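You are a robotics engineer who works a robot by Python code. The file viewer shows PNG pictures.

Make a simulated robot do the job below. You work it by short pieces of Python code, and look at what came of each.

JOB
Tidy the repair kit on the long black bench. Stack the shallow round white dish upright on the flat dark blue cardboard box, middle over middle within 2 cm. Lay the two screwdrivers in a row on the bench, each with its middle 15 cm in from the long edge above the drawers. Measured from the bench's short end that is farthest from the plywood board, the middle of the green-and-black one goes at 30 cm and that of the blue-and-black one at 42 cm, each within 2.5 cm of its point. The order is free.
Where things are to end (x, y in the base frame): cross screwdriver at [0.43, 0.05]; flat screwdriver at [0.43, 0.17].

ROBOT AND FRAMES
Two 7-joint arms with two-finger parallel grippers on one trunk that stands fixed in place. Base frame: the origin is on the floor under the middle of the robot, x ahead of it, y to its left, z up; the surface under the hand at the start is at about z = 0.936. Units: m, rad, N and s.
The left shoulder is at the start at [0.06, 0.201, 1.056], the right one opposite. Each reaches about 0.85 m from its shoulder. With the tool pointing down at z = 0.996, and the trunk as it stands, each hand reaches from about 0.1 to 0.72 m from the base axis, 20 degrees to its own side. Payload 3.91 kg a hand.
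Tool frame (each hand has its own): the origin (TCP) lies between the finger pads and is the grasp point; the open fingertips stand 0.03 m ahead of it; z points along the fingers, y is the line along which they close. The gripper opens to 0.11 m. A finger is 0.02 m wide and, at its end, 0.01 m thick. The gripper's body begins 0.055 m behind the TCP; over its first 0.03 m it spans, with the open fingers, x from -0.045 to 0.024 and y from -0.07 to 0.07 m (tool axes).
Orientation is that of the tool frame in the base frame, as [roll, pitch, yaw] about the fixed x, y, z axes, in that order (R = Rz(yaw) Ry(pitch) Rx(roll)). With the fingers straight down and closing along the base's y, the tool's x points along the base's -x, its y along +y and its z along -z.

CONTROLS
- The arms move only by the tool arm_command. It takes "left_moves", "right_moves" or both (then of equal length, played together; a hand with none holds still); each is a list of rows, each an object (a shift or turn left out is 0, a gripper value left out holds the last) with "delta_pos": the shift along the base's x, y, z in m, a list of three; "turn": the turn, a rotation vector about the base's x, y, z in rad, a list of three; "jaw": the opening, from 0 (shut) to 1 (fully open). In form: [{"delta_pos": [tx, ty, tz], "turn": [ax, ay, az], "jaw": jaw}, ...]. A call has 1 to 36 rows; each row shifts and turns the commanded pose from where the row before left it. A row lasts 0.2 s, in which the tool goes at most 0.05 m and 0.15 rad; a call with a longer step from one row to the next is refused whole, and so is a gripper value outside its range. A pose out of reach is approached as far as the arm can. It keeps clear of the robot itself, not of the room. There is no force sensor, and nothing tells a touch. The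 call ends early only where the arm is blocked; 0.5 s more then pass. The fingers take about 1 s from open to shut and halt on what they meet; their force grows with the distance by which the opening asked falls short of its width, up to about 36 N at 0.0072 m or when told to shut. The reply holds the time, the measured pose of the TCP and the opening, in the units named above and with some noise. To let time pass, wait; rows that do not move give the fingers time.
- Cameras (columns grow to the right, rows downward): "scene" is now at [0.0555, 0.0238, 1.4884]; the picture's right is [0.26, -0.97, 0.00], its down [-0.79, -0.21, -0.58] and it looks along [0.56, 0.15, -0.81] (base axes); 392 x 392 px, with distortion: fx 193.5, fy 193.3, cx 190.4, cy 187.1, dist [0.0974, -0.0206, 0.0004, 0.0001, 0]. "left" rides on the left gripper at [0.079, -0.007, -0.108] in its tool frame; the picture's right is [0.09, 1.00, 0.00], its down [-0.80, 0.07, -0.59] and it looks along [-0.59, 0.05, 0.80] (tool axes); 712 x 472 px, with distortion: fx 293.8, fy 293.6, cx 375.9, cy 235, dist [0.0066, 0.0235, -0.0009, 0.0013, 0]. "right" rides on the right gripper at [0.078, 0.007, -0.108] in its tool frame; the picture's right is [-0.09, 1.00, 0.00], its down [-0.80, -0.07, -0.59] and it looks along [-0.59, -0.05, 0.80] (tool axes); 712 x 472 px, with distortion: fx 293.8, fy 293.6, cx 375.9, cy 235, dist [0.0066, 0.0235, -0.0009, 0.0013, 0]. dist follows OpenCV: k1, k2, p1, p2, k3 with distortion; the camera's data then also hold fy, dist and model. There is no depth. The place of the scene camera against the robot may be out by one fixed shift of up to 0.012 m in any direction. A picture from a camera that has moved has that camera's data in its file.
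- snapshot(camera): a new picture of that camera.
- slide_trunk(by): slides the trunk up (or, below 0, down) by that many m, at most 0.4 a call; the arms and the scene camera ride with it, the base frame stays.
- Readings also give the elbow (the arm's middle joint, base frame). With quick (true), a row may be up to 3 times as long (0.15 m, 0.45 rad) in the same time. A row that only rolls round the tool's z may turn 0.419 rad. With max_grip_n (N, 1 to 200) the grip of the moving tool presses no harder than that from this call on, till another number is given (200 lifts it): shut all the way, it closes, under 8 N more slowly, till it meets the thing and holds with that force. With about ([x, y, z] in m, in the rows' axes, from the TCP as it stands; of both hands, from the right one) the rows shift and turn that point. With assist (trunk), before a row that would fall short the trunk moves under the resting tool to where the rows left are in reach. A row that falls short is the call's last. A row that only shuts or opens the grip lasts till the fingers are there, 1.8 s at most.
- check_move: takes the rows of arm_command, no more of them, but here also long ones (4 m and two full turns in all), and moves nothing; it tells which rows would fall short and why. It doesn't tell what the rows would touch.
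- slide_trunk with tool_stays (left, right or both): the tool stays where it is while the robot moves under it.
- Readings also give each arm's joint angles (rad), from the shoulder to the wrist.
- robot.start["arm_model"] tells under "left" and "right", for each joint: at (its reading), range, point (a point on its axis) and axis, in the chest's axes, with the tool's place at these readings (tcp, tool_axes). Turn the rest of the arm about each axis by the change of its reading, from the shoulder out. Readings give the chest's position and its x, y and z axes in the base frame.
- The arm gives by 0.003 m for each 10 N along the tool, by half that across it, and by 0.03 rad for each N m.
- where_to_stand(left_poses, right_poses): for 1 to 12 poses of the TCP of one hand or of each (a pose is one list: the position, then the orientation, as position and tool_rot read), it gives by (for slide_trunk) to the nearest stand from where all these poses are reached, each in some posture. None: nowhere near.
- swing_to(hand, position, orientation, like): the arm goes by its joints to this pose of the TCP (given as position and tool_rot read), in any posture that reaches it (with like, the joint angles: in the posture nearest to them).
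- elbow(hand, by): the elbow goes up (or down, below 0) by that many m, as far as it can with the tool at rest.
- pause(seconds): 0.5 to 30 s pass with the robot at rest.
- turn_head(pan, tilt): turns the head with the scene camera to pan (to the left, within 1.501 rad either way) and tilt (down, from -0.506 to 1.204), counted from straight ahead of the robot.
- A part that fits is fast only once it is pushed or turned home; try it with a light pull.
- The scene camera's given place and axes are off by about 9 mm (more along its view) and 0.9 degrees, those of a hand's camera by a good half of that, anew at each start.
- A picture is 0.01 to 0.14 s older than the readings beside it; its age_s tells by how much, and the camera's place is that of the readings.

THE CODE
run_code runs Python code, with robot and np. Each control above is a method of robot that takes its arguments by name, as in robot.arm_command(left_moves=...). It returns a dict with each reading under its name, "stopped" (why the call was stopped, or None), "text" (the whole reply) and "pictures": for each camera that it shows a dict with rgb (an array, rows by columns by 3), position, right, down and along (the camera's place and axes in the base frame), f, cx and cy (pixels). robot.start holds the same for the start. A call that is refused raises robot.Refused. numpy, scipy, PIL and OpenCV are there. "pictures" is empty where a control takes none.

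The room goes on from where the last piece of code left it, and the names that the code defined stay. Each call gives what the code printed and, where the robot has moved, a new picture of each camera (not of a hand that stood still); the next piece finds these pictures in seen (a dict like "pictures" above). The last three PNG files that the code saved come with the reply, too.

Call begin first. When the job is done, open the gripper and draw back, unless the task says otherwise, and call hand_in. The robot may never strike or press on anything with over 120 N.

Request:
begin()

```text
The code runs in /workdir/runs/start0.
time_s: 0.0
left_position: [0.2788, 0.3485, 1.2384]
left_tool_rot: [3.141, -0.002, 3.141]
left_finger_gap: 0.11
left_joint angles: [0.695, -0.288, 0.45, 1.536, -0.218, 1.773, -0.309]
left_elbow: [-0.0151, 0.2541, 1.3797]
right_position: [0.3768, 0.0134, 1.1981]
right_tool_rot: [-3.141, -0.001, 3.139]
right_finger_gap: 0.1101
right_joint angles: [-0.949, 0.445, -0.237, 1.309, -0.157, 1.634, 0.733]
right_elbow: [0.1437, -0.1962, 1.3833]
trunk travel left (down, up): [-0.5, 0.09]
chest position: [0.001, 0.0004, 1.0559]
chest axes: [[1.0, 0.0, -0.001], [0.0, 1.0, -0.0007], [0.001, 0.0007, 1.0]]
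head pan, tilt: [0.265, 0.951]
at 0 s; pictures: scene, right, left
```

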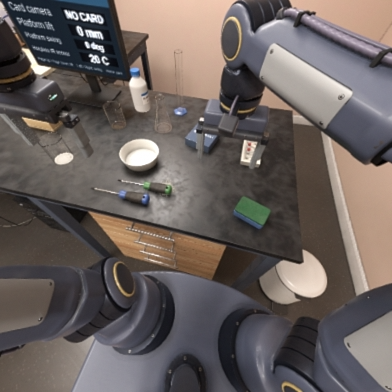

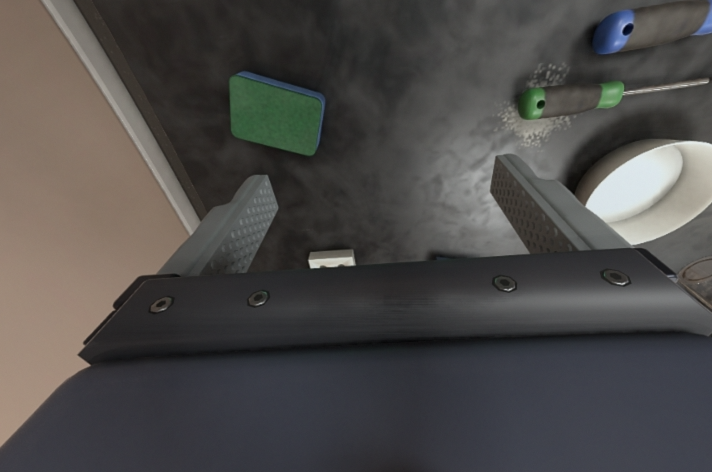

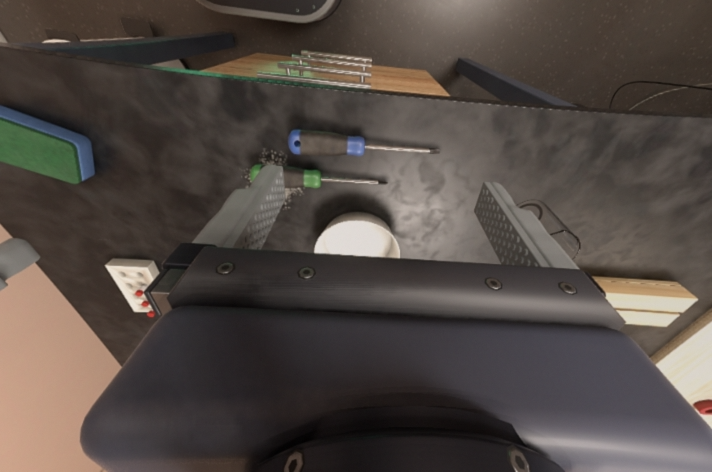

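```python
import numpy as np, cv2
from PIL import Image
st=robot.start
print(st.keys())
for k,v in st.items():
    if k not in('pictures','text'): print(k,v)
for c,p in st['pictures'].items():
    print(c,{k:(v if k!='rgb' else v.shape) for k,v in p.items()})
def save(p,name,s=2,crop=None):
    im=p['rgb'] if isinstance(p,dict) else p
    if crop: im=im[crop[1]:crop[3],crop[0]:crop[2]]
    im=cv2.resize(np.ascontiguousarray(im),None,fx=s,fy=s,interpolation=cv2.INTER_CUBIC)
    Image.fromarray(im).save(name)
save(st['pictures']['scene'],'s.png',3)
```

```text
dict_keys(['stopped', 'text', 'time_s', 'left_position', 'left_tool_rot', 'left_finger_gap', 'left_joint angles', 'left_elbow', 'right_position', 'right_tool_rot', 'right_finger_gap', 'right_joint angles', 'right_elbow', 'trunk travel left (down, up)', 'chest position', 'chest axes', 'head pan, tilt', 'pictures', 'arm_model'])
stopped None
time_s 0.0
left_position [0.2788, 0.3485, 1.2384]
left_tool_rot [3.141, -0.002, 3.141]
left_finger_gap 0.11
left_joint angles [0.695, -0.288, 0.45, 1.536, -0.218, 1.773, -0.309]
left_elbow [-0.0151, 0.2541, 1.3797]
right_position [0.3768, 0.0134, 1.1981]
right_tool_rot [-3.141, -0.001, 3.139]
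right_finger_gap 0.1101
right_joint angles [-0.949, 0.445, -0.237, 1.309, -0.157, 1.634, 0.733]
right_elbow [0.1437, -0.1962, 1.3833]
trunk travel left (down, up) [-0.5, 0.09]
chest position [0.001, 0.0004, 1.0559]
chest axes [[1.0, 0.0, -0.001], [0.0, 1.0, -0.0007], [0.001, 0.0007, 1.0]]
head pan, tilt [0.265, 0.951]
arm_model {'left': {'at': [0.69447, -0.2885, 0.45099, 1.53519, -0.21852, 1.77238, -0.3084], 'range': [[-2.25147, 2.25147], [-1.46608, 2.05949], [-2.56563, 2.56563], [0.03491, 2.6529], [-2.86234, 2.86234], [-2.00713, 2.00713], [-3.00197, 3.00197]], 'point': [[0.0591, 0.1456, -0.1508], [0.059, 0.2007, 0.0004], [0.0367, 0.2166, 0.0981], [-0.0152, 0.2538, 0.3259], [0.078, 0.2834, 0.346], [0.276, 0.3465, 0.3887], [0.276, 0.3466, 0.3187]], 'axis': [[-0.0009, 0.3423, 0.9396], [-0.6398, 0.722, -0.2636], [0.2195, -0.157, -0.9629], [-0.2548, 0.9435, -0.212], [-0.9334, -0.2973, -0.2012], [-0.3036, 0.9528, 0.0005], [-0.0008, -0.0007, 1.0]], 'slides': [False, False, False, False, False, False, False], 'tcp': [0.2762, 0.3467, 0.1836], 'tool_axes': [[-1.0, -0.0001, -0.0008], [-0.0001, 1.0, 0.0007], [0.0008, 0.0007, -1.0]]}, 'right': {'at': [-0.95033, 0.44506, -0.23824, 1.30865, -0.15691, 1.63363, 0.73251], 'range': [[-2.25147, 2.25147], [-1.46608, 2.05949], [-2.56563, 2.56563], [0.03491, 2.6529], [-2.86234, 2.86234], [-2.00713, 2.00713], [-3.00197, 3.00197]], 'point': [[0.0591, -0.1468, -0.151], [0.059, -0.2021, 0.0001], [0.0843, -0.2002, 0.0983], [0.1433, -0.1958, 0.3274], [0.2174, -0.1292, 0.3337], [0.375, 0.0122, 0.3472], [0.375, 0.0123, 0.2772]], 'axis': [[0.0009, 0.3436, -0.9391], [-0.8138, 0.546, 0.199], [0.2494, 0.0189, 0.9682], [-0.667, 0.7283, 0.1576], [0.7428, 0.6665, 0.0634], [-0.668, 0.7442, 0.0016], [-0.0006, 0.0017, -1.0]], 'slides': [False, False, False, False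, False, False, False], 'tcp': [0.3749, 0.0125, 0.1422], 'tool_axes': [[-1.0, 0.0011, 0.0006], [0.0011, 1.0, 0.0016], [-0.0006, 0.0017, -1.0]]}}
scene {'position': array([0.0555, 0.0238, 1.4884]), 'right': array([ 2.619e-01, -9.651e-01,  4.000e-04]), 'down': array([-0.786 , -0.2136, -0.5802]), 'along': array([ 0.56  ,  0.1516, -0.8145]), 'f': 193.5, 'cx': 190.4, 'cy': 187.1, 'fy': 193.3, 'dist': array([ 0.0974, -0.0206,  0.0004,  0.0001,  0.    ]), 'model': 'radial', 'age_s': 0.025, 'rgb': (392, 392, 3)}
right {'position': array([0.3005, 0.0208, 1.3053]), 'right': array([ 9.030e-02,  9.959e-01, -4.000e-04]), 'down': array([ 0.8019, -0.0725,  0.593 ]), 'along': array([ 0.5906, -0.0538, -0.8052]), 'f': 293.8, 'cx': 375.9, 'cy': 235.0, 'fy': 293.6, 'dist': array([ 0.0066,  0.0235, -0.0009,  0.0013,  0.    ]), 'model': 'radial', 'age_s': 0.019, 'rgb': (472, 712, 3)}
left {'position': array([0.2005, 0.3413, 1.3457]), 'right': array([-8.720e-02,  9.962e-01, -4.000e-04]), 'down': array([0.8021, 0.0705, 0.5929]), 'along': array([ 0.5907,  0.0514, -0.8053]), 'f': 293.8, 'cx': 375.9, 'cy': 235.0, 'fy': 293.6, 'dist': array([ 0.0066,  0.0235, -0.0009,  0.0013,  0.    ]), 'model': 'radial', 'age_s': 0.045, 'rgb': (472, 712, 3)}
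at 0 s; pictures: s.png
```

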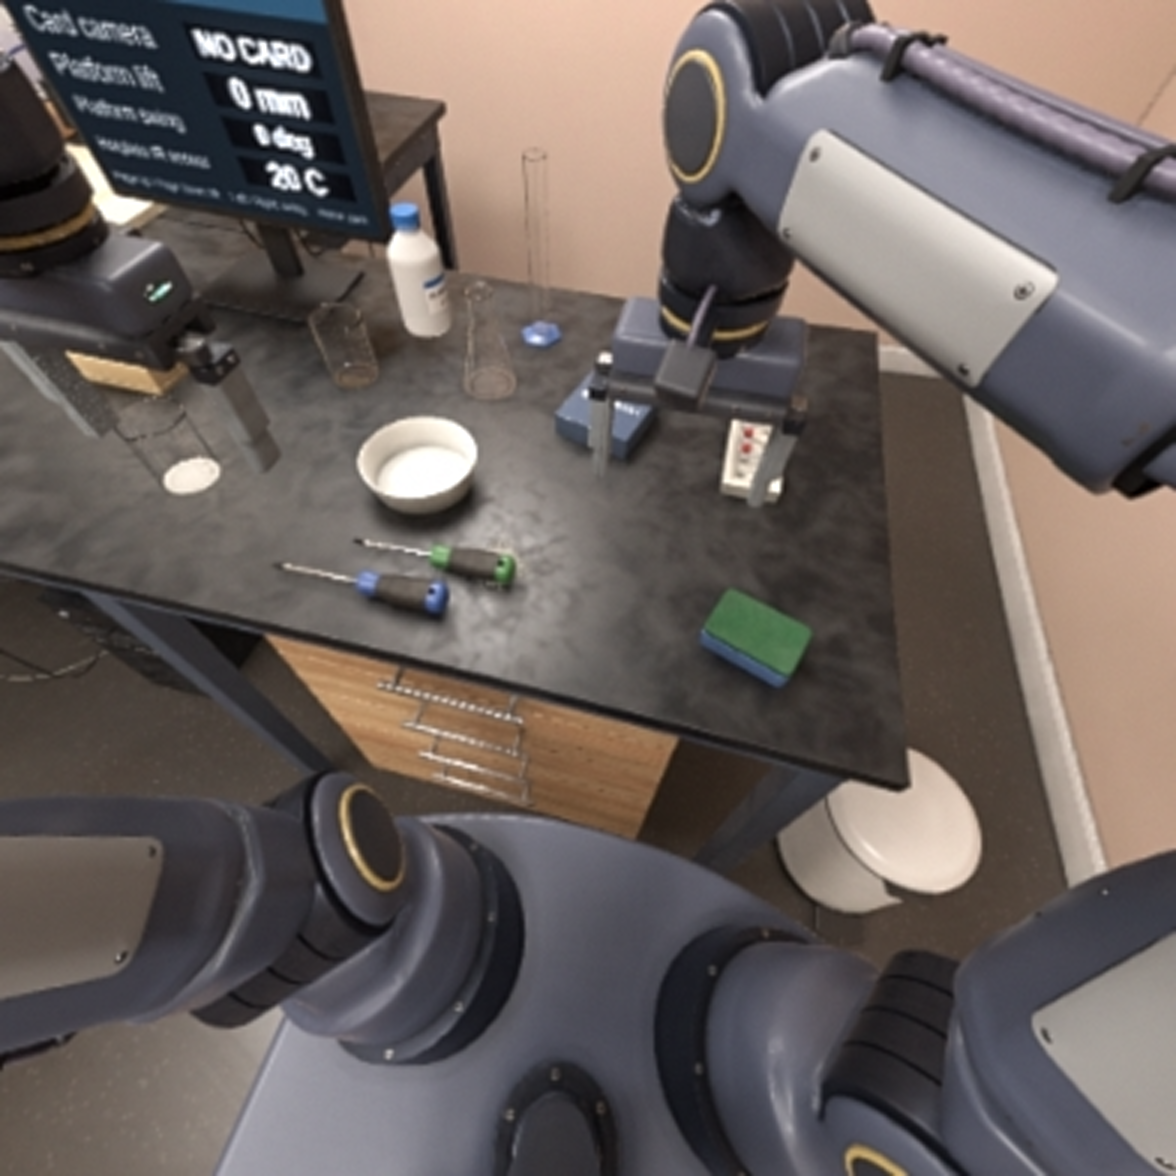

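```python
from scipy.spatial.transform import Rotation as Rot
def Kd(p):
    return np.array([[p['f'],0,p['cx']],[0,p.get('fy',p['f']),p['cy']],[0,0,1.]]), np.array(p.get('dist',np.zeros(5)),float)
def Rc(p): return np.array([p['right'],p['down'],p['along']],float).T
def ray(p,u,v):
    K,d=Kd(p)
    n=cv2.undistortPointsIter(np.array([[[u,v]]],float),K,d,None,None,(cv2.TERM_CRITERIA_COUNT|cv2.TERM_CRITERIA_EPS,100,1e-9))[0,0]
    r=Rc(p)@np.array([n[0],n[1],1]); return r/np.linalg.norm(r)
def onz(p,u,v,z=0.936):
    r=ray(p,u,v); o=np.array(p['position']); return o+r*(z-o[2])/r[2]
def proj(p,X):
    K,d=Kd(p); X=np.atleast_2d(np.array(X,float))
    Xc=(X-np.array(p['position']))@Rc(p)
    uv,_=cv2.projectPoints(Xc,np.zeros(3),np.zeros(3),K,d)
    return uv[:,0,:].squeeze()
def tri(obs):
    A=np.zeros((3,3));b=np.zeros(3)
    for p,u,v in obs:
        r=ray(p,u,v);M=np.eye(3)-np.outer(r,r);A+=M;b+=M@np.array(p['position'])
    X=np.linalg.solve(A,b)
    return X,[np.round(proj(p,X)-[u,v],1) for p,u,v in obs]
np.set_printoptions(precision=4,suppress=True)
P0=st['pictures']; S=P0['scene']
for n,(u,v,z) in dict(corner=(907,785,.936),edgeL=(0,568,.936),edgeM=(400,653,.936),far=(877,333,.936),gtip=(355,542,.94),gend=(516,570,.95),btip=(277,565,.94),bend=(448,600,.95),dish=(418,460,.98),box=(608,410,.96),sponge=(755,632,.965),flask=(490,383,.936),rack=(750,470,.96)).items():
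    print(n,onz(S,(u+.5)/3-.5,(v+.5)/3-.5,z))
print(tri([(P0['left'],439,150),(S,277/3,565/3)]))
print(tri([(P0['left'],386,182),(S,355/3,542/3),(P0['right'],709,81)]))
print(tri([(P0['left'],297,143),(P0['right'],627,30)]))
```

```text
corner [ 0.2784 -0.2247  0.936 ]
edgeL [0.2652 0.7248 0.936 ]
edgeM [0.2763 0.2693 0.936 ]
far [ 0.981  -0.2148  0.936 ]
gtip [0.394  0.3796 0.94  ]
gend [0.3988 0.1823 0.95  ]
btip [0.3415 0.4469 0.94  ]
bend [0.342  0.2407 0.95  ]
dish [0.5035 0.3396 0.98  ]
box [0.678  0.1419 0.96  ]
sponge [ 0.3803 -0.0796  0.965 ]
flask [0.7179 0.3292 0.936 ]
rack [ 0.6132 -0.0545  0.96  ]
(array([0.3396, 0.4421, 0.9438]), [array([ 0.3, -0.7]), array([ 0.2, -0.2])])
(array([0.3975, 0.376 , 0.9361]), [array([ 1.4, -1. ]), array([ 1.4, -0.2]), array([ 4.1, -1.2])])
(array([0.3378, 0.2499, 0.9667]), [array([-0.3, -1.3]), array([0., 2.])])
at 0 s; pictures: none, as the robot has not moved
```

```python
state={}
def upd(r):
    for k,v in r.items():
        if k not in ('pictures','text'): state[k]=v
    return r
upd(st)
def pose(h): return np.array(state[h+'_position']), Rot.from_euler('xyz',state[h+'_tool_rot'])
DOWN=Rot.from_matrix(np.array([[-1,0,0],[0,1,0],[0,0,-1.]]))
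def ori(yaw=0,pitch=0):
    # yaw about base z (deg), pitch: about tool y
    return Rot.from_euler('z',yaw,degrees=True)*Rot.from_euler('y',pitch,degrees=True)*DOWN
cmd={h:pose(h) for h in('left','right')}
def rows_to(h,p=None,R=None,step=0.04,astep=0.12,jaw=None,n=None):
    p0,R0=cmd[h]
    p=p0 if p is None else np.array(p,float); R=R0 if R is None else R
    d=p-p0; rv=(R*R0.inv()).as_rotvec()
    if n is None: n=max(1,int(np.ceil(max(np.linalg.norm(d)/step,np.linalg.norm(rv)/astep))))
    rows=[dict(delta_pos=(d/n).tolist(),turn=(rv/n).tolist()) for i in range(n)]
    if jaw is not None:
        for r in rows: r['jaw']=jaw
    return rows,p,R
def show(r,h=None):
    for hh in ([h] if h else ['left','right']):
        print(hh,state[hh+'_position'],state[hh+'_tool_rot'],'gap',state[hh+'_finger_gap'],'elbow',state[hh+'_elbow'],'q',state[hh+'_joint angles'])
    print('t',state['time_s'],'stopped',r['stopped'],'chest',state['chest position'])
def move(h,p=None,R=None,step=0.04,astep=0.12,jaw=None,quiet=False,**kw):
    cmd[h]=pose(h) if kw.pop('resync',False) else cmd[h]
    rows,p,R=rows_to(h,p,R,step,astep,jaw)
    for i in range(0,len(rows),36):
        r=upd(robot.arm_command(**{h+'_moves':rows[i:i+36]},**kw))
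        if r['stopped']: break
    pm,Rm=pose(h)
    if r['stopped'] or np.linalg.norm(pm-p)>0.008:
        print('!!',r['text']); cmd[h]=(pm,Rm)
    else: cmd[h]=(p,R)
    if not quiet: show(r,h)
    return r
def check(h,p=None,R=None):
    rows,_,_=rows_to(h,p,R)
    r=robot.check_move(**{h+'_moves':rows}); print(r['text']); return r
def snap(c):
    r=robot.snapshot(camera=c); return r['pictures'][c]
check('right',[0.55,0.06,1.2],ori(0))
r=move('right',[0.55,0.06,1.2],ori(0))
print(r['text'])
r=move('left',[0.40,0.35,1.22],ori(0))
```

```text
right hand would fall short: row 5 (row 5: joint 6 at its end (1 is at the shoulder); short by 0.008 m and 0.0 rad; the last pose is in reach with the trunk moved by 0.05 m; with assist the robot looks for a place from which the rows are in reach)
!! time_s: 2.3
left_position: [0.2788, 0.3487, 1.238]
left_tool_rot: [-3.14, -0.002, 3.141]
left_finger_gap: 0.11
left_joint angles: [0.695, -0.29, 0.449, 1.538, -0.218, 1.772, -0.309]
left_elbow: [-0.0147, 0.2544, 1.382]
right_position: [0.5399, 0.0556, 1.1975]
right_tool_rot: [-3.141, 0.0, 3.141]
right_finger_gap: 0.1101
right_joint angles: [-0.691, 1.07, -0.349, 0.271, -0.002, 1.998, 0.492]
right_elbow: [0.2876, -0.0803, 1.2752]
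right hand out of reach, approached as far as the arm can: row 5 (row 5: joint 6 at its end (1 is at the shoulder); short by 0.01 m and 0.0 rad)
right joints allow a turn about the tool's z of: [2.443, -3.491]
trunk travel left (down, up): [-0.5, 0.09]
chest position: [0.0015, 0.0006, 1.0562]
chest axes: [[1.0, 0.0, -0.0014], [0.0, 1.0, -0.0009], [0.0014, 0.0009, 1.0]]
head pan, tilt: [0.265, 0.951]
right [0.5399, 0.0556, 1.1975] [-3.141, 0.0, 3.141] gap 0.1101 elbow [0.2876, -0.0803, 1.2752] q [-0.691, 1.07, -0.349, 0.271, -0.002, 1.998, 0.492]
t 2.3 stopped None chest [0.0015, 0.0006, 1.0562]
time_s: 2.3
left_position: [0.2788, 0.3487, 1.238]
left_tool_rot: [-3.14, -0.002, 3.141]
left_finger_gap: 0.11
left_joint angles: [0.695, -0.29, 0.449, 1.538, -0.218, 1.772, -0.309]
left_elbow: [-0.0147, 0.2544, 1.382]
right_position: [0.5399, 0.0556, 1.1975]
right_tool_rot: [-3.141, 0.0, 3.141]
right_finger_gap: 0.1101
right_joint angles: [-0.691, 1.07, -0.349, 0.271, -0.002, 1.998, 0.492]
right_elbow: [0.2876, -0.0803, 1.2752]
right hand out of reach, approached as far as the arm can: row 5 (row 5: joint 6 at its end (1 is at the shoulder); short by 0.01 m and 0.0 rad)
right joints allow a turn about the tool's z of: [2.443, -3.491]
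trunk travel left (down, up): [-0.5, 0.09]
chest position: [0.0015, 0.0006, 1.0562]
chest axes: [[1.0, 0.0, -0.0014], [0.0, 1.0, -0.0009], [0.0014, 0.0009, 1.0]]
head pan, tilt: [0.265, 0.951]
left [0.3989, 0.348, 1.2188] [-3.14, -0.002, 3.141] gap 0.11 elbow [0.0914, 0.3347, 1.3654] q [0.586, 0.112, 0.637, 1.285, -0.424, 1.766, -0.035]
t 4.1 stopped None chest [0.0014, 0.0024, 1.0553]
at 4 s; pictures: scene, right, left
```

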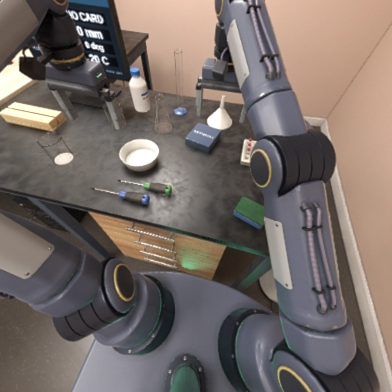

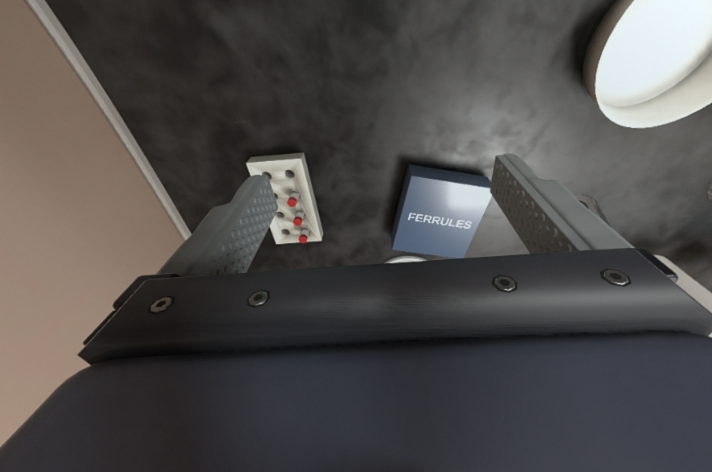

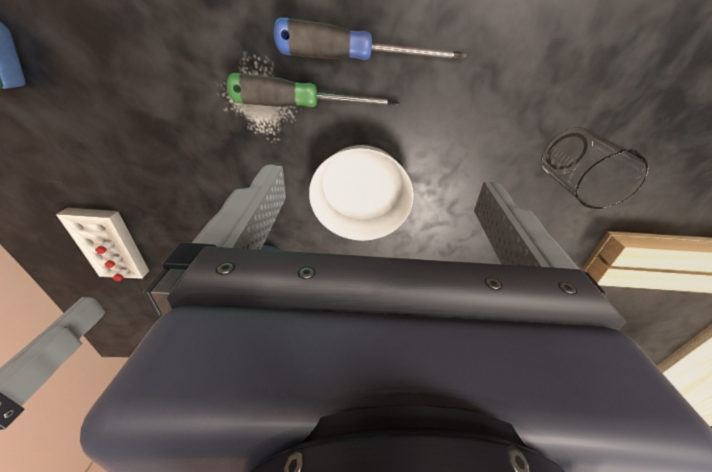

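```python
P1=dict(seen)
save(P1['scene'],'s.png',5,(60,50,290,240))
save(P1['right'],'r.png',4,(360,130,560,280))
save(P1['left'],'l.png',4,(200,0,490,260))
```

```text
at 4 s; pictures: s.png, r.png, l.png
```

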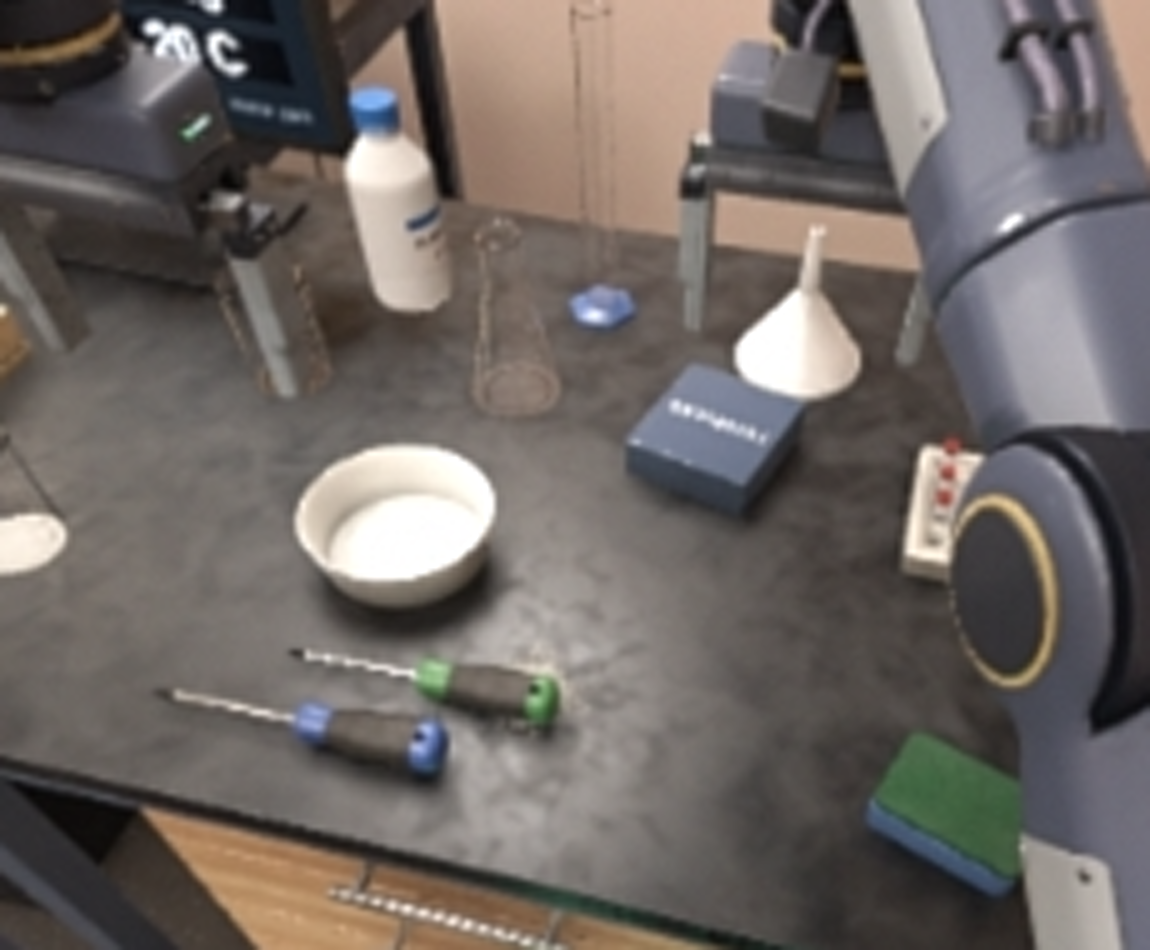

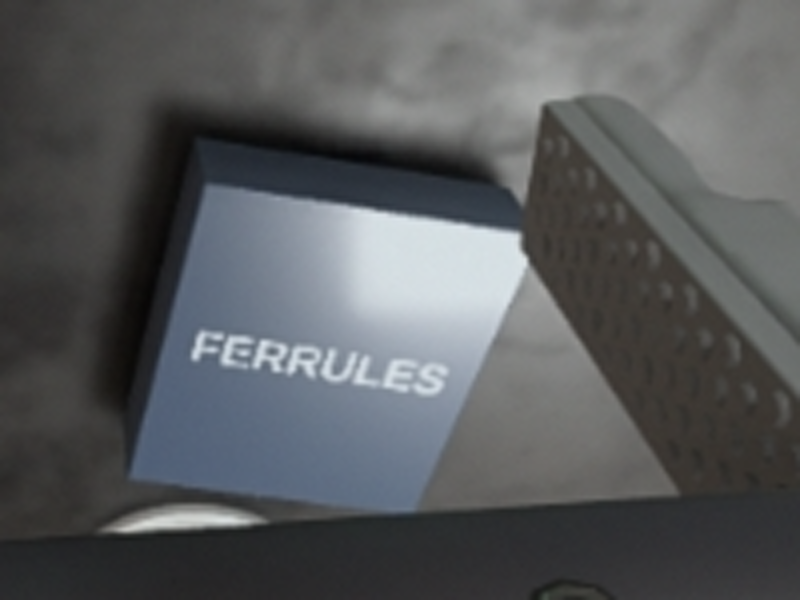

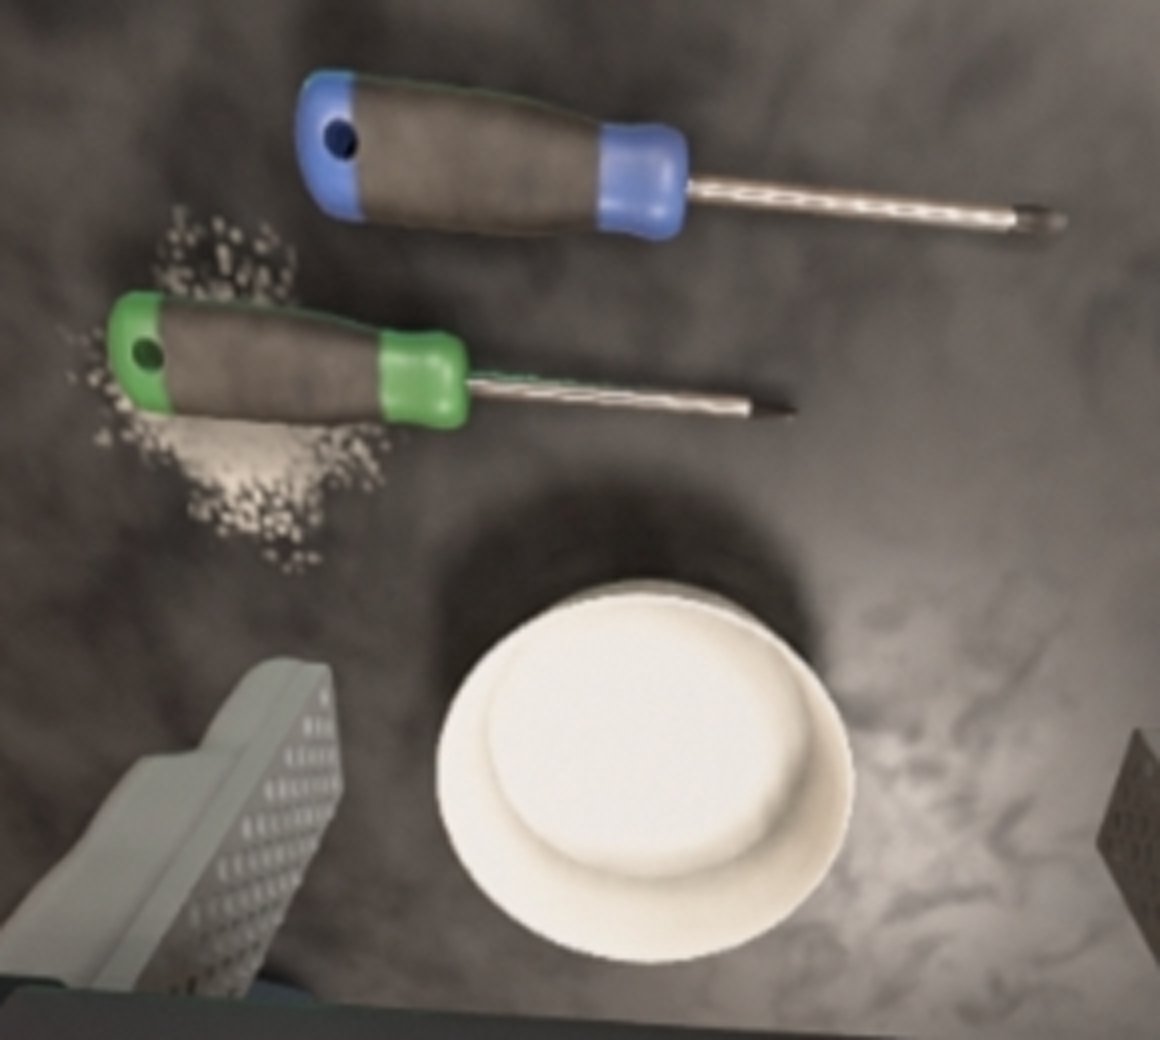

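```python
def cp(u,v,crop,s): return (crop[0]+(u+.5)/s-.5, crop[1]+(v+.5)/s-.5)
Sx=lambda u,v:(P1['scene'],*cp(u,v,(60,50),5))
Rx=lambda u,v:(P1['right'],*cp(u,v,(360,130),4))
Lx=lambda u,v:(P1['left'],*cp(u,v,(200,0),4))
for n,a,b in [('nr top',(205,183),(742,484)),('nr bot',(197,138),(741,515)),('fr',(130,478),(803,402)),('nl',(532,232),(627,443)),('fl',(415,514),(693,364))]:
    print(n,tri([Rx(*a),Sx(*b)]), onz(*Rx(*a),0.97), onz(*Rx(*a),0.936))
print('btip',tri([(P0['left'],439.5,150),Lx(1066,221),Sx(157,692)]))
print('gtip',tri([(P0['left'],386.5,182),Lx(797,411),Sx(288,652),(P0['right'],710,81)]))
print('bhole',tri([(P0['left'],297,143),Lx(341,139),(P0['right'],627,30)]))
print('ghole',tri([Lx(148,354),(P0['right'],540.5,103.5)]))
# dish rim
from scipy.optimize import least_squares
obs=[Lx(*a) for a in[(437,775),(645,962),(853,775),(645,593),(490,665),(795,665),(500,905),(790,905)]]+[Sx(*a) for a in [(296,522),(496,505),(400,445),(395,583),(330,468),(465,463)]]+[(P1['right'],*a) for a in [(596,90),(640,128),(610,120),(680,119)]]
def res(x):
    return [np.linalg.norm(onz(p,u,v,x[2])[:2]-x[:2])-x[3] for p,u,v in obs]
s=least_squares(res,[.5,.34,.98,.07]);print(s.x,s.fun)
```

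```text
nr top (array([0.6271, 0.0997, 0.9604]), [array([ 6., -1.]), array([1.9, 0.2])]) [0.6233 0.0913 0.97  ] [0.6394 0.0943 0.936 ]
nr bot (array([0.6255, 0.0989, 0.9289]), [array([ 4.7, -0.8]), array([1.6, 0.2])]) [0.6083 0.0892 0.97  ] [0.623  0.0919 0.936 ]
fr (array([0.7493, 0.0708, 0.953 ]), [array([ 5.8, -2.1]), array([ 2.3, -0.3])]) [0.7387 0.0617 0.97  ] [0.7666 0.0617 0.936 ]
nl (array([0.6654, 0.2089, 0.9436]), [array([3.2, 0.5]), array([0.8, 0.5])]) [0.6495 0.1942 0.97  ] [0.6684 0.2075 0.936 ]
fl (array([0.8112, 0.1874, 0.9212]), [array([2.5, 0.4]), array([0.8, 0.4])]) [0.7658 0.1678 0.97  ] [0.7964 0.1785 0.936 ]
btip (array([0.3438, 0.4455, 0.9404]), [array([1.2, 1.5]), array([ 2.8, -5. ]), array([ 1.6, -0.3])])
gtip (array([0.3993, 0.3773, 0.9373]), [array([1.7, 0.4]), array([ 1.6, -3.9]), array([ 2.3, -0. ]), array([4.6, 0.6])])
bhole (array([0.3408, 0.2502, 0.9649]), [array([0.3, 0.5]), array([-0.4, -6. ]), array([-2.6,  6. ])])
ghole (array([0.3965, 0.1911, 0.9621]), [array([-0.2, -4. ]), array([-0.8,  4.1])])
[0.5168 0.3402 0.9788 0.0698] [ 0.0024  0.0029 -0.003  -0.0022 -0.0027 -0.0061  0.0035 -0.003   0.0067
 -0.0024 -0.0019  0.0055  0.0031 -0.0081  0.0004  0.0014  0.0012  0.0024]
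at 4 s; pictures: none, as the robot has not moved
```

```python
V=[]
def addv(c,p=None):
    p=p or snap(c); V.append((c,p)); return p
for P in (P0,P1):
    for c in P: addv(c,P[c])
r=move('right',[0.50,0.08,1.13],ori(0)); addv('right')
r=move('right',[0.40,-0.05,1.17],ori(0)); addv('right')
r=move('right',[0.28,-0.22,1.2],ori(0)); addv('right')
save(V[-3][1],'a.png',1.5);save(V[-2][1],'b.png',1.5)
```

```text
right [0.498, 0.0815, 1.1289] [3.141, 0.002, -3.14] gap 0.1101 elbow [0.2367, -0.0943, 1.3201] q [-0.836, 0.888, -0.354, 0.878, -0.019, 1.602, 0.583]
t 5.2 stopped None chest [0.0012, 0.0026, 1.0553]
right [0.3989, -0.0507, 1.1717] [3.136, 0.005, -3.14] gap 0.1101 elbow [0.1311, -0.2164, 1.3838] q [-0.932, 0.367, -0.405, 1.443, -0.155, 1.532, 0.555]
t 6.6 stopped None chest [0.0019, 0.0009, 1.0568]
right [0.2757, -0.2207, 1.2013] [3.139, 0.003, -3.142] gap 0.1101 elbow [0.0141, -0.3771, 1.3403] q [-0.988, -0.25, -0.417, 1.773, -0.396, 1.78, 0.545]
t 8.9 stopped None chest [0.0016, 0.0004, 1.0565]
at 9 s; pictures: scene, right, a.png, b.png
```

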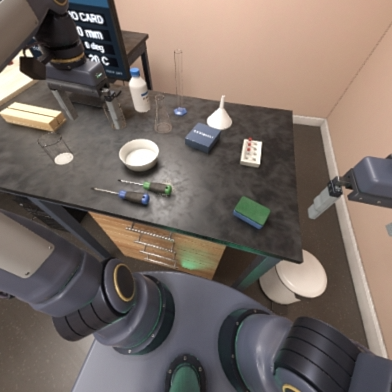

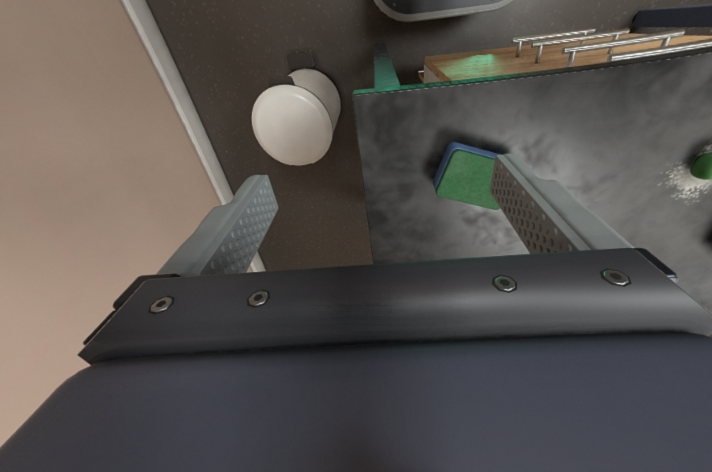

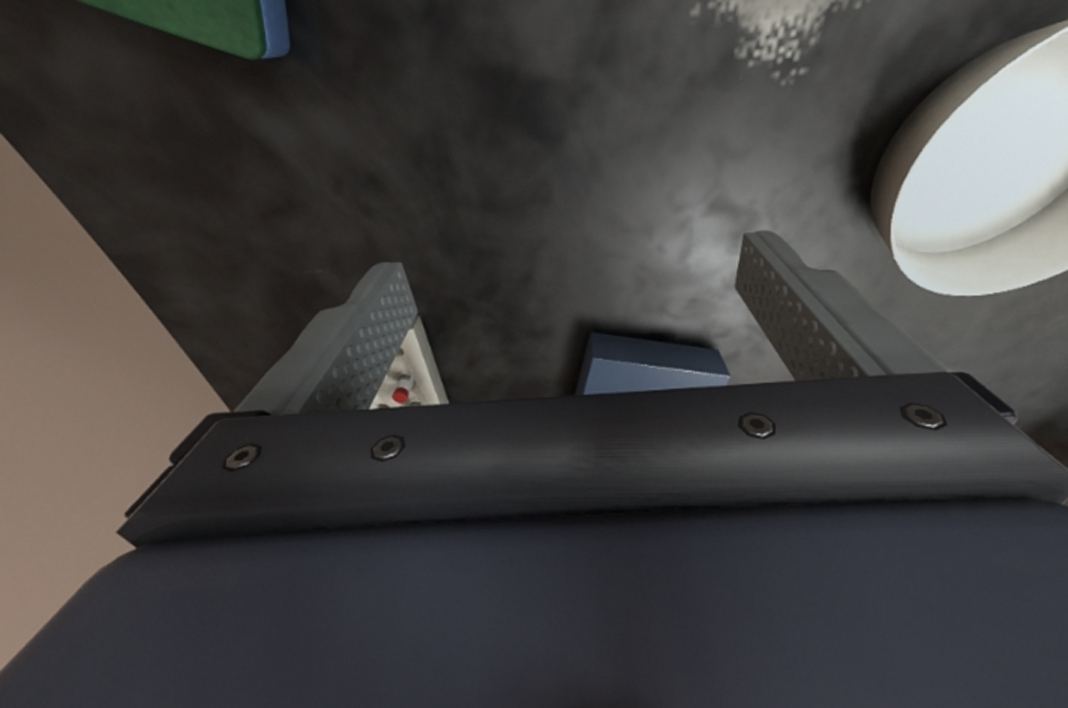

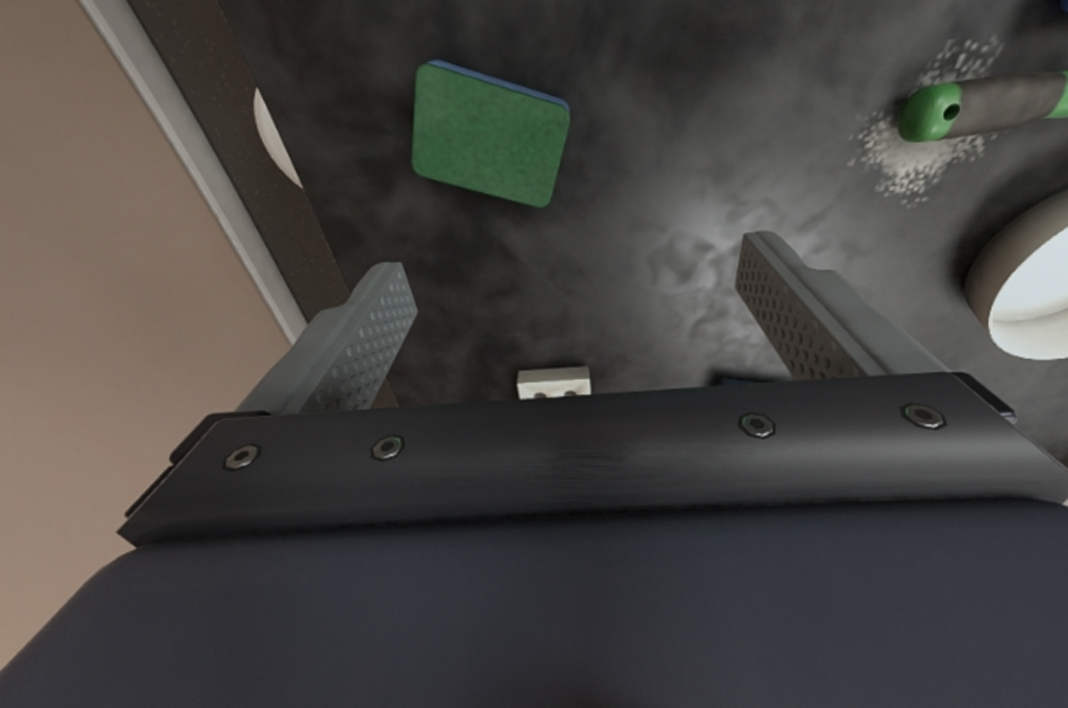

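```python
print('corner',onz(V[-1][1],355,96), onz(V[-1][1],373,260), onz(V[-1][1],700,55))
addv('scene',seen['scene'])
for p,y in [([0.38,0.27,1.13],0),([0.38,0.27,1.13],45),([0.40,0.27,1.13],90)]:
    c=check('left',p,ori(y))
    r=move('left',p,ori(y)); robot.pause(seconds=0.5); addv('left')
save(V[-3][1],'a.png',1.5);save(V[-2][1],'b.png',1.5)
```

```text
corner [ 0.2708 -0.2436  0.936 ] [ 0.5261 -0.2467  0.936 ] [0.2716 0.1208 0.936 ]
every row is in reach
left [0.3775, 0.2692, 1.1318] [3.141, -0.002, 3.141] gap 0.11 elbow [0.0699, 0.3227, 1.3709] q [0.534, 0.042, 0.658, 1.702, -0.374, 1.463, 0.176]
t 10.8 stopped None chest [0.0007, 0.0003, 1.0561]
every row is in reach
left [0.3788, 0.2679, 1.1311] [3.139, 0.0, -2.352] gap 0.11 elbow [0.074, 0.3248, 1.3706] q [0.489, 0.042, 0.618, 1.703, -0.377, 1.461, 0.972]
t 13.2 stopped None chest [0.0007, 0.0003, 1.0561]
every row is in reach
left [0.399, 0.2695, 1.1295] [3.138, 0.005, -1.567] gap 0.11 elbow [0.0943, 0.3298, 1.3665] q [0.417, 0.112, 0.567, 1.639, -0.414, 1.473, 1.778]
t 15.6 stopped None chest [0.0008, 0.0003, 1.0561]
at 16 s; pictures: scene, left, a.png, b.png
```

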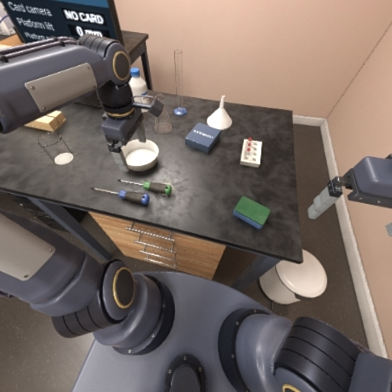

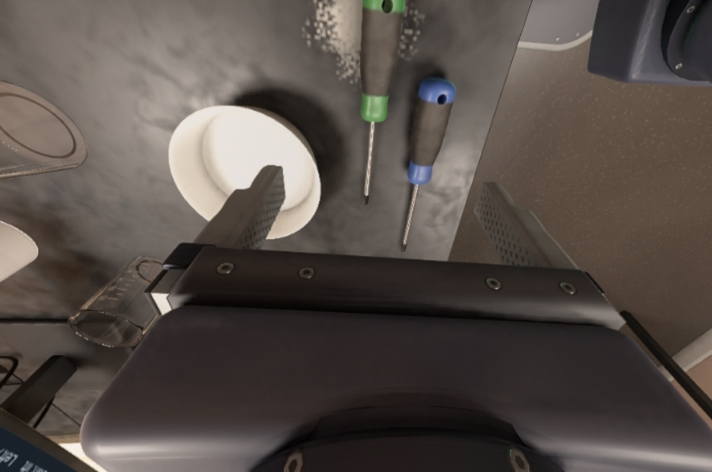

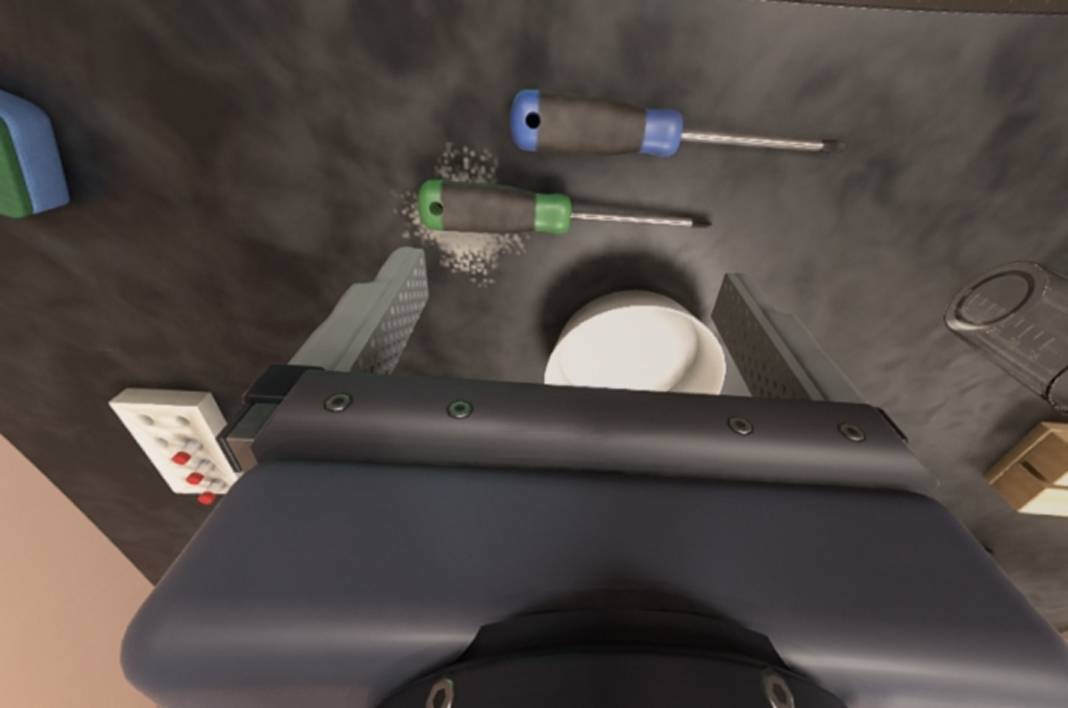

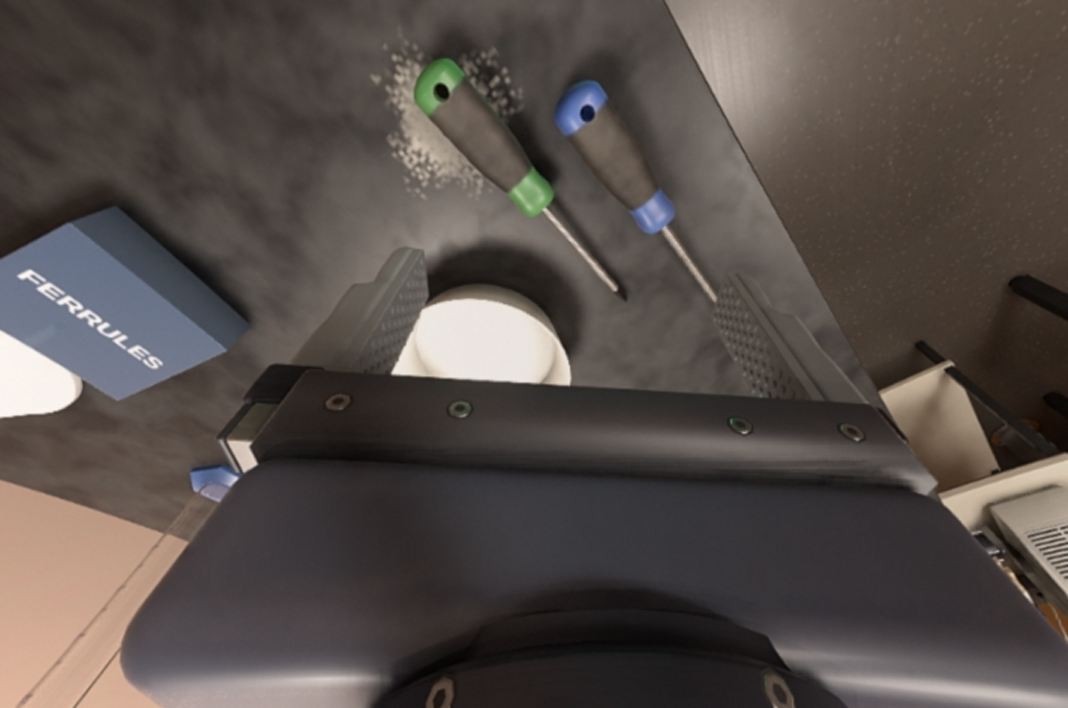

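```python
for p,y in [([0.50,0.33,1.14],90),([0.50,0.20,1.14],90),([0.62,0.10,1.13],90)]:
    c=check('left',p,ori(y))
    if 'every row' not in c['text']: break
    r=move('left',p,ori(y)); upd(robot.pause(seconds=0.5)); addv('left')
save(V[-3][1],'a.png',1.5);save(V[-2][1],'b.png',1.5)
```

```text
every row is in reach
left [0.4995, 0.3303, 1.1402] [3.134, 0.003, -1.569] gap 0.11 elbow [0.1904, 0.3589, 1.3236] q [0.417, 0.429, 0.583, 1.178, -0.581, 1.639, 1.674]
t 17.2 stopped None chest [0.0017, 0.0013, 1.0555]
every row is in reach
left [0.5001, 0.1979, 1.1394] [3.141, 0.007, -1.566] gap 0.11 elbow [0.2164, 0.3261, 1.3306] q [0.162, 0.482, 0.618, 1.262, -0.597, 1.628, 2.005]
t 18.9 stopped None chest [0.0016, 0.0008, 1.0551]
every row is in reach
left [0.62, 0.0986, 1.1289] [3.138, 0.004, -1.568] gap 0.11 elbow [0.339, 0.2059, 1.2431] q [-0.215, 1.012, 0.534, 0.454, -0.785, 1.869, 1.941]
t 20.6 stopped None chest [0.0021, 0.0004, 1.056]
at 21 s; pictures: scene, left, a.png, b.png
```

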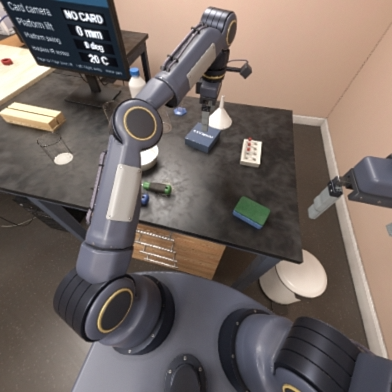

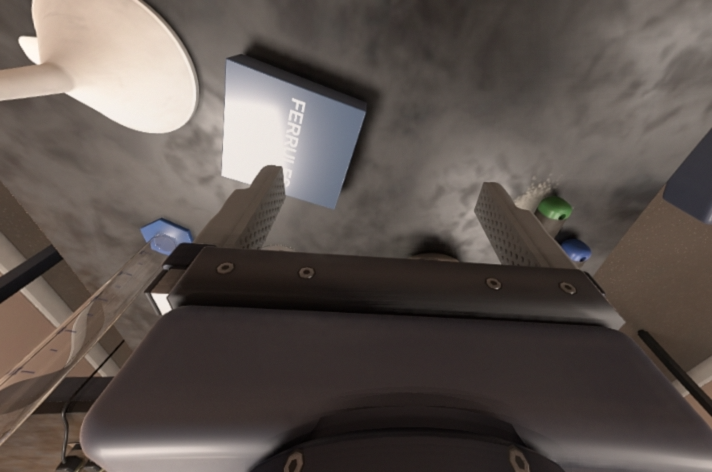

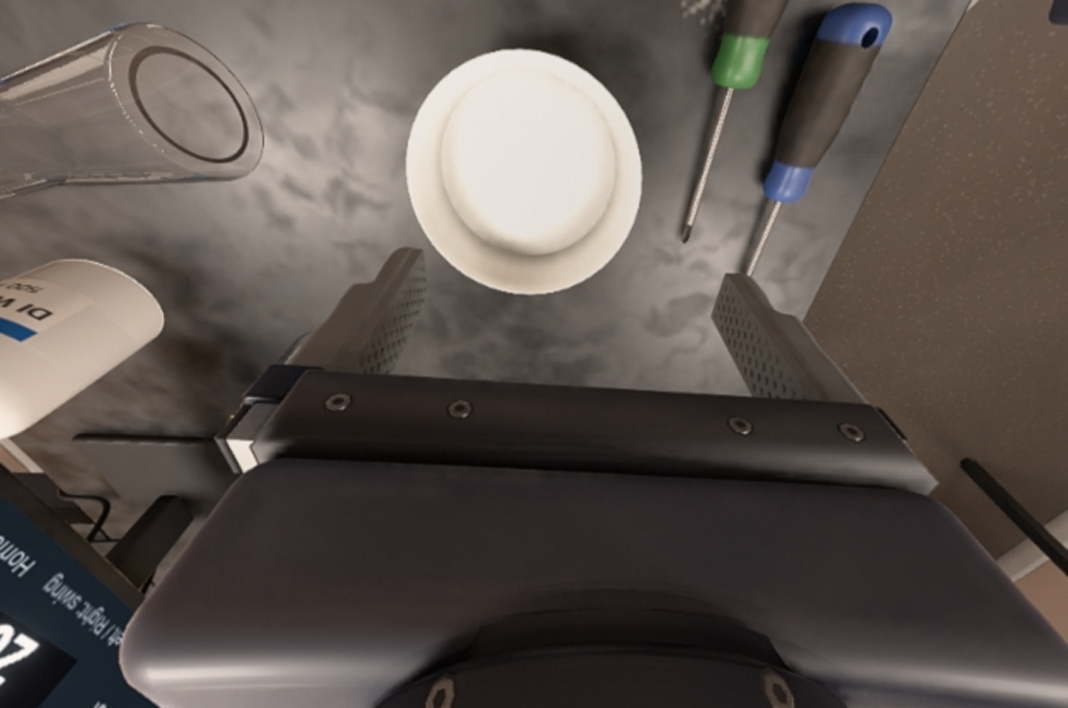

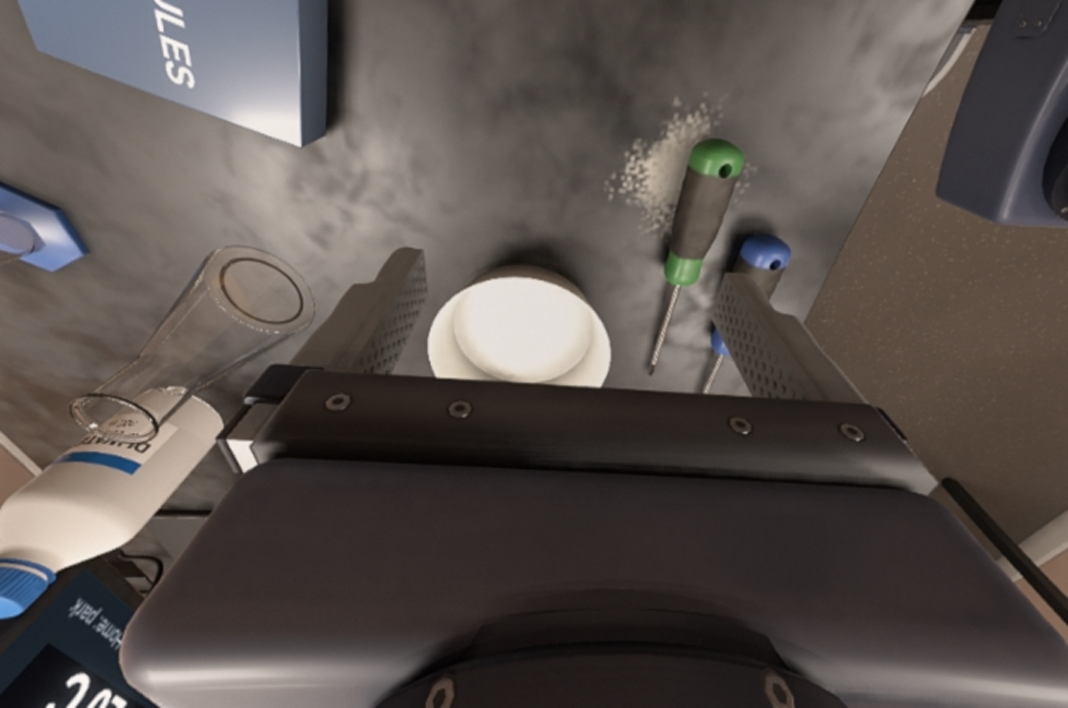

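```python
for p,y in [([0.62,0.10,1.13],45),([0.63,0.13,1.12],0)]:
    c=check('left',p,ori(y))
    if 'every row' not in c['text']: break
    r=move('left',p,ori(y)); upd(robot.pause(seconds=0.5)); addv('left')
r=move('left',[0.45,0.17,1.13],ori(45)); upd(robot.pause(seconds=0.5)); addv('left')
for i,(c,p) in enumerate(V): print(i,c,p['position'])
save(V[-3][1],'a.png',1.5);save(V[-2][1],'b.png',1.5)
```

```text
every row is in reach
left [0.6195, 0.0988, 1.1312] [3.139, -0.001, -2.357] gap 0.11 elbow [0.3418, 0.2087, 1.244] q [-0.204, 1.009, 0.572, 0.466, -0.812, 1.871, 1.162]
t 22.8 stopped None chest [0.002, 0.0006, 1.056]
every row is in reach
left [0.6282, 0.1294, 1.1189] [3.137, 0.006, -3.139] gap 0.11 elbow [0.3458, 0.2294, 1.2351] q [-0.124, 1.012, 0.667, 0.483, -0.897, 1.857, 0.344]
t 25.2 stopped None chest [0.0019, 0.0007, 1.0562]
left [0.4478, 0.1681, 1.1301] [-3.139, 0.004, -2.354] gap 0.11 elbow [0.1846, 0.3346, 1.3446] q [0.208, 0.377, 0.719, 1.492, -0.555, 1.545, 1.349]
t 27.5 stopped None chest [0.0005, 0.0002, 1.0566]
0 scene [0.0555 0.0238 1.4884]
1 right [0.3005 0.0208 1.3053]
2 left [0.2005 0.3413 1.3457]
3 scene [0.0568 0.0244 1.4887]
4 right [0.4631 0.062  1.3062]
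5 left [0.3229 0.3412 1.3266]
6 right [0.4213 0.0885 1.235 ]
7 right [ 0.3217 -0.0451  1.2798]
8 right [ 0.1987 -0.2134  1.309 ]
9 scene [0.0554 0.023  1.4885]
10 left [0.2997 0.2626 1.2381]
11 left [0.327  0.2072 1.2379]
12 left [0.4058 0.1905 1.236 ]
13 left [0.5056 0.2503 1.2477]
14 left [0.5074 0.1197 1.2459]
15 left [0.6275 0.0188 1.2373]
16 left [0.5692 0.0385 1.2376]
17 left [0.5508 0.1213 1.2266]
18 left [0.3971 0.1061 1.2376]
at 28 s; pictures: scene, left, a.png, b.png
```

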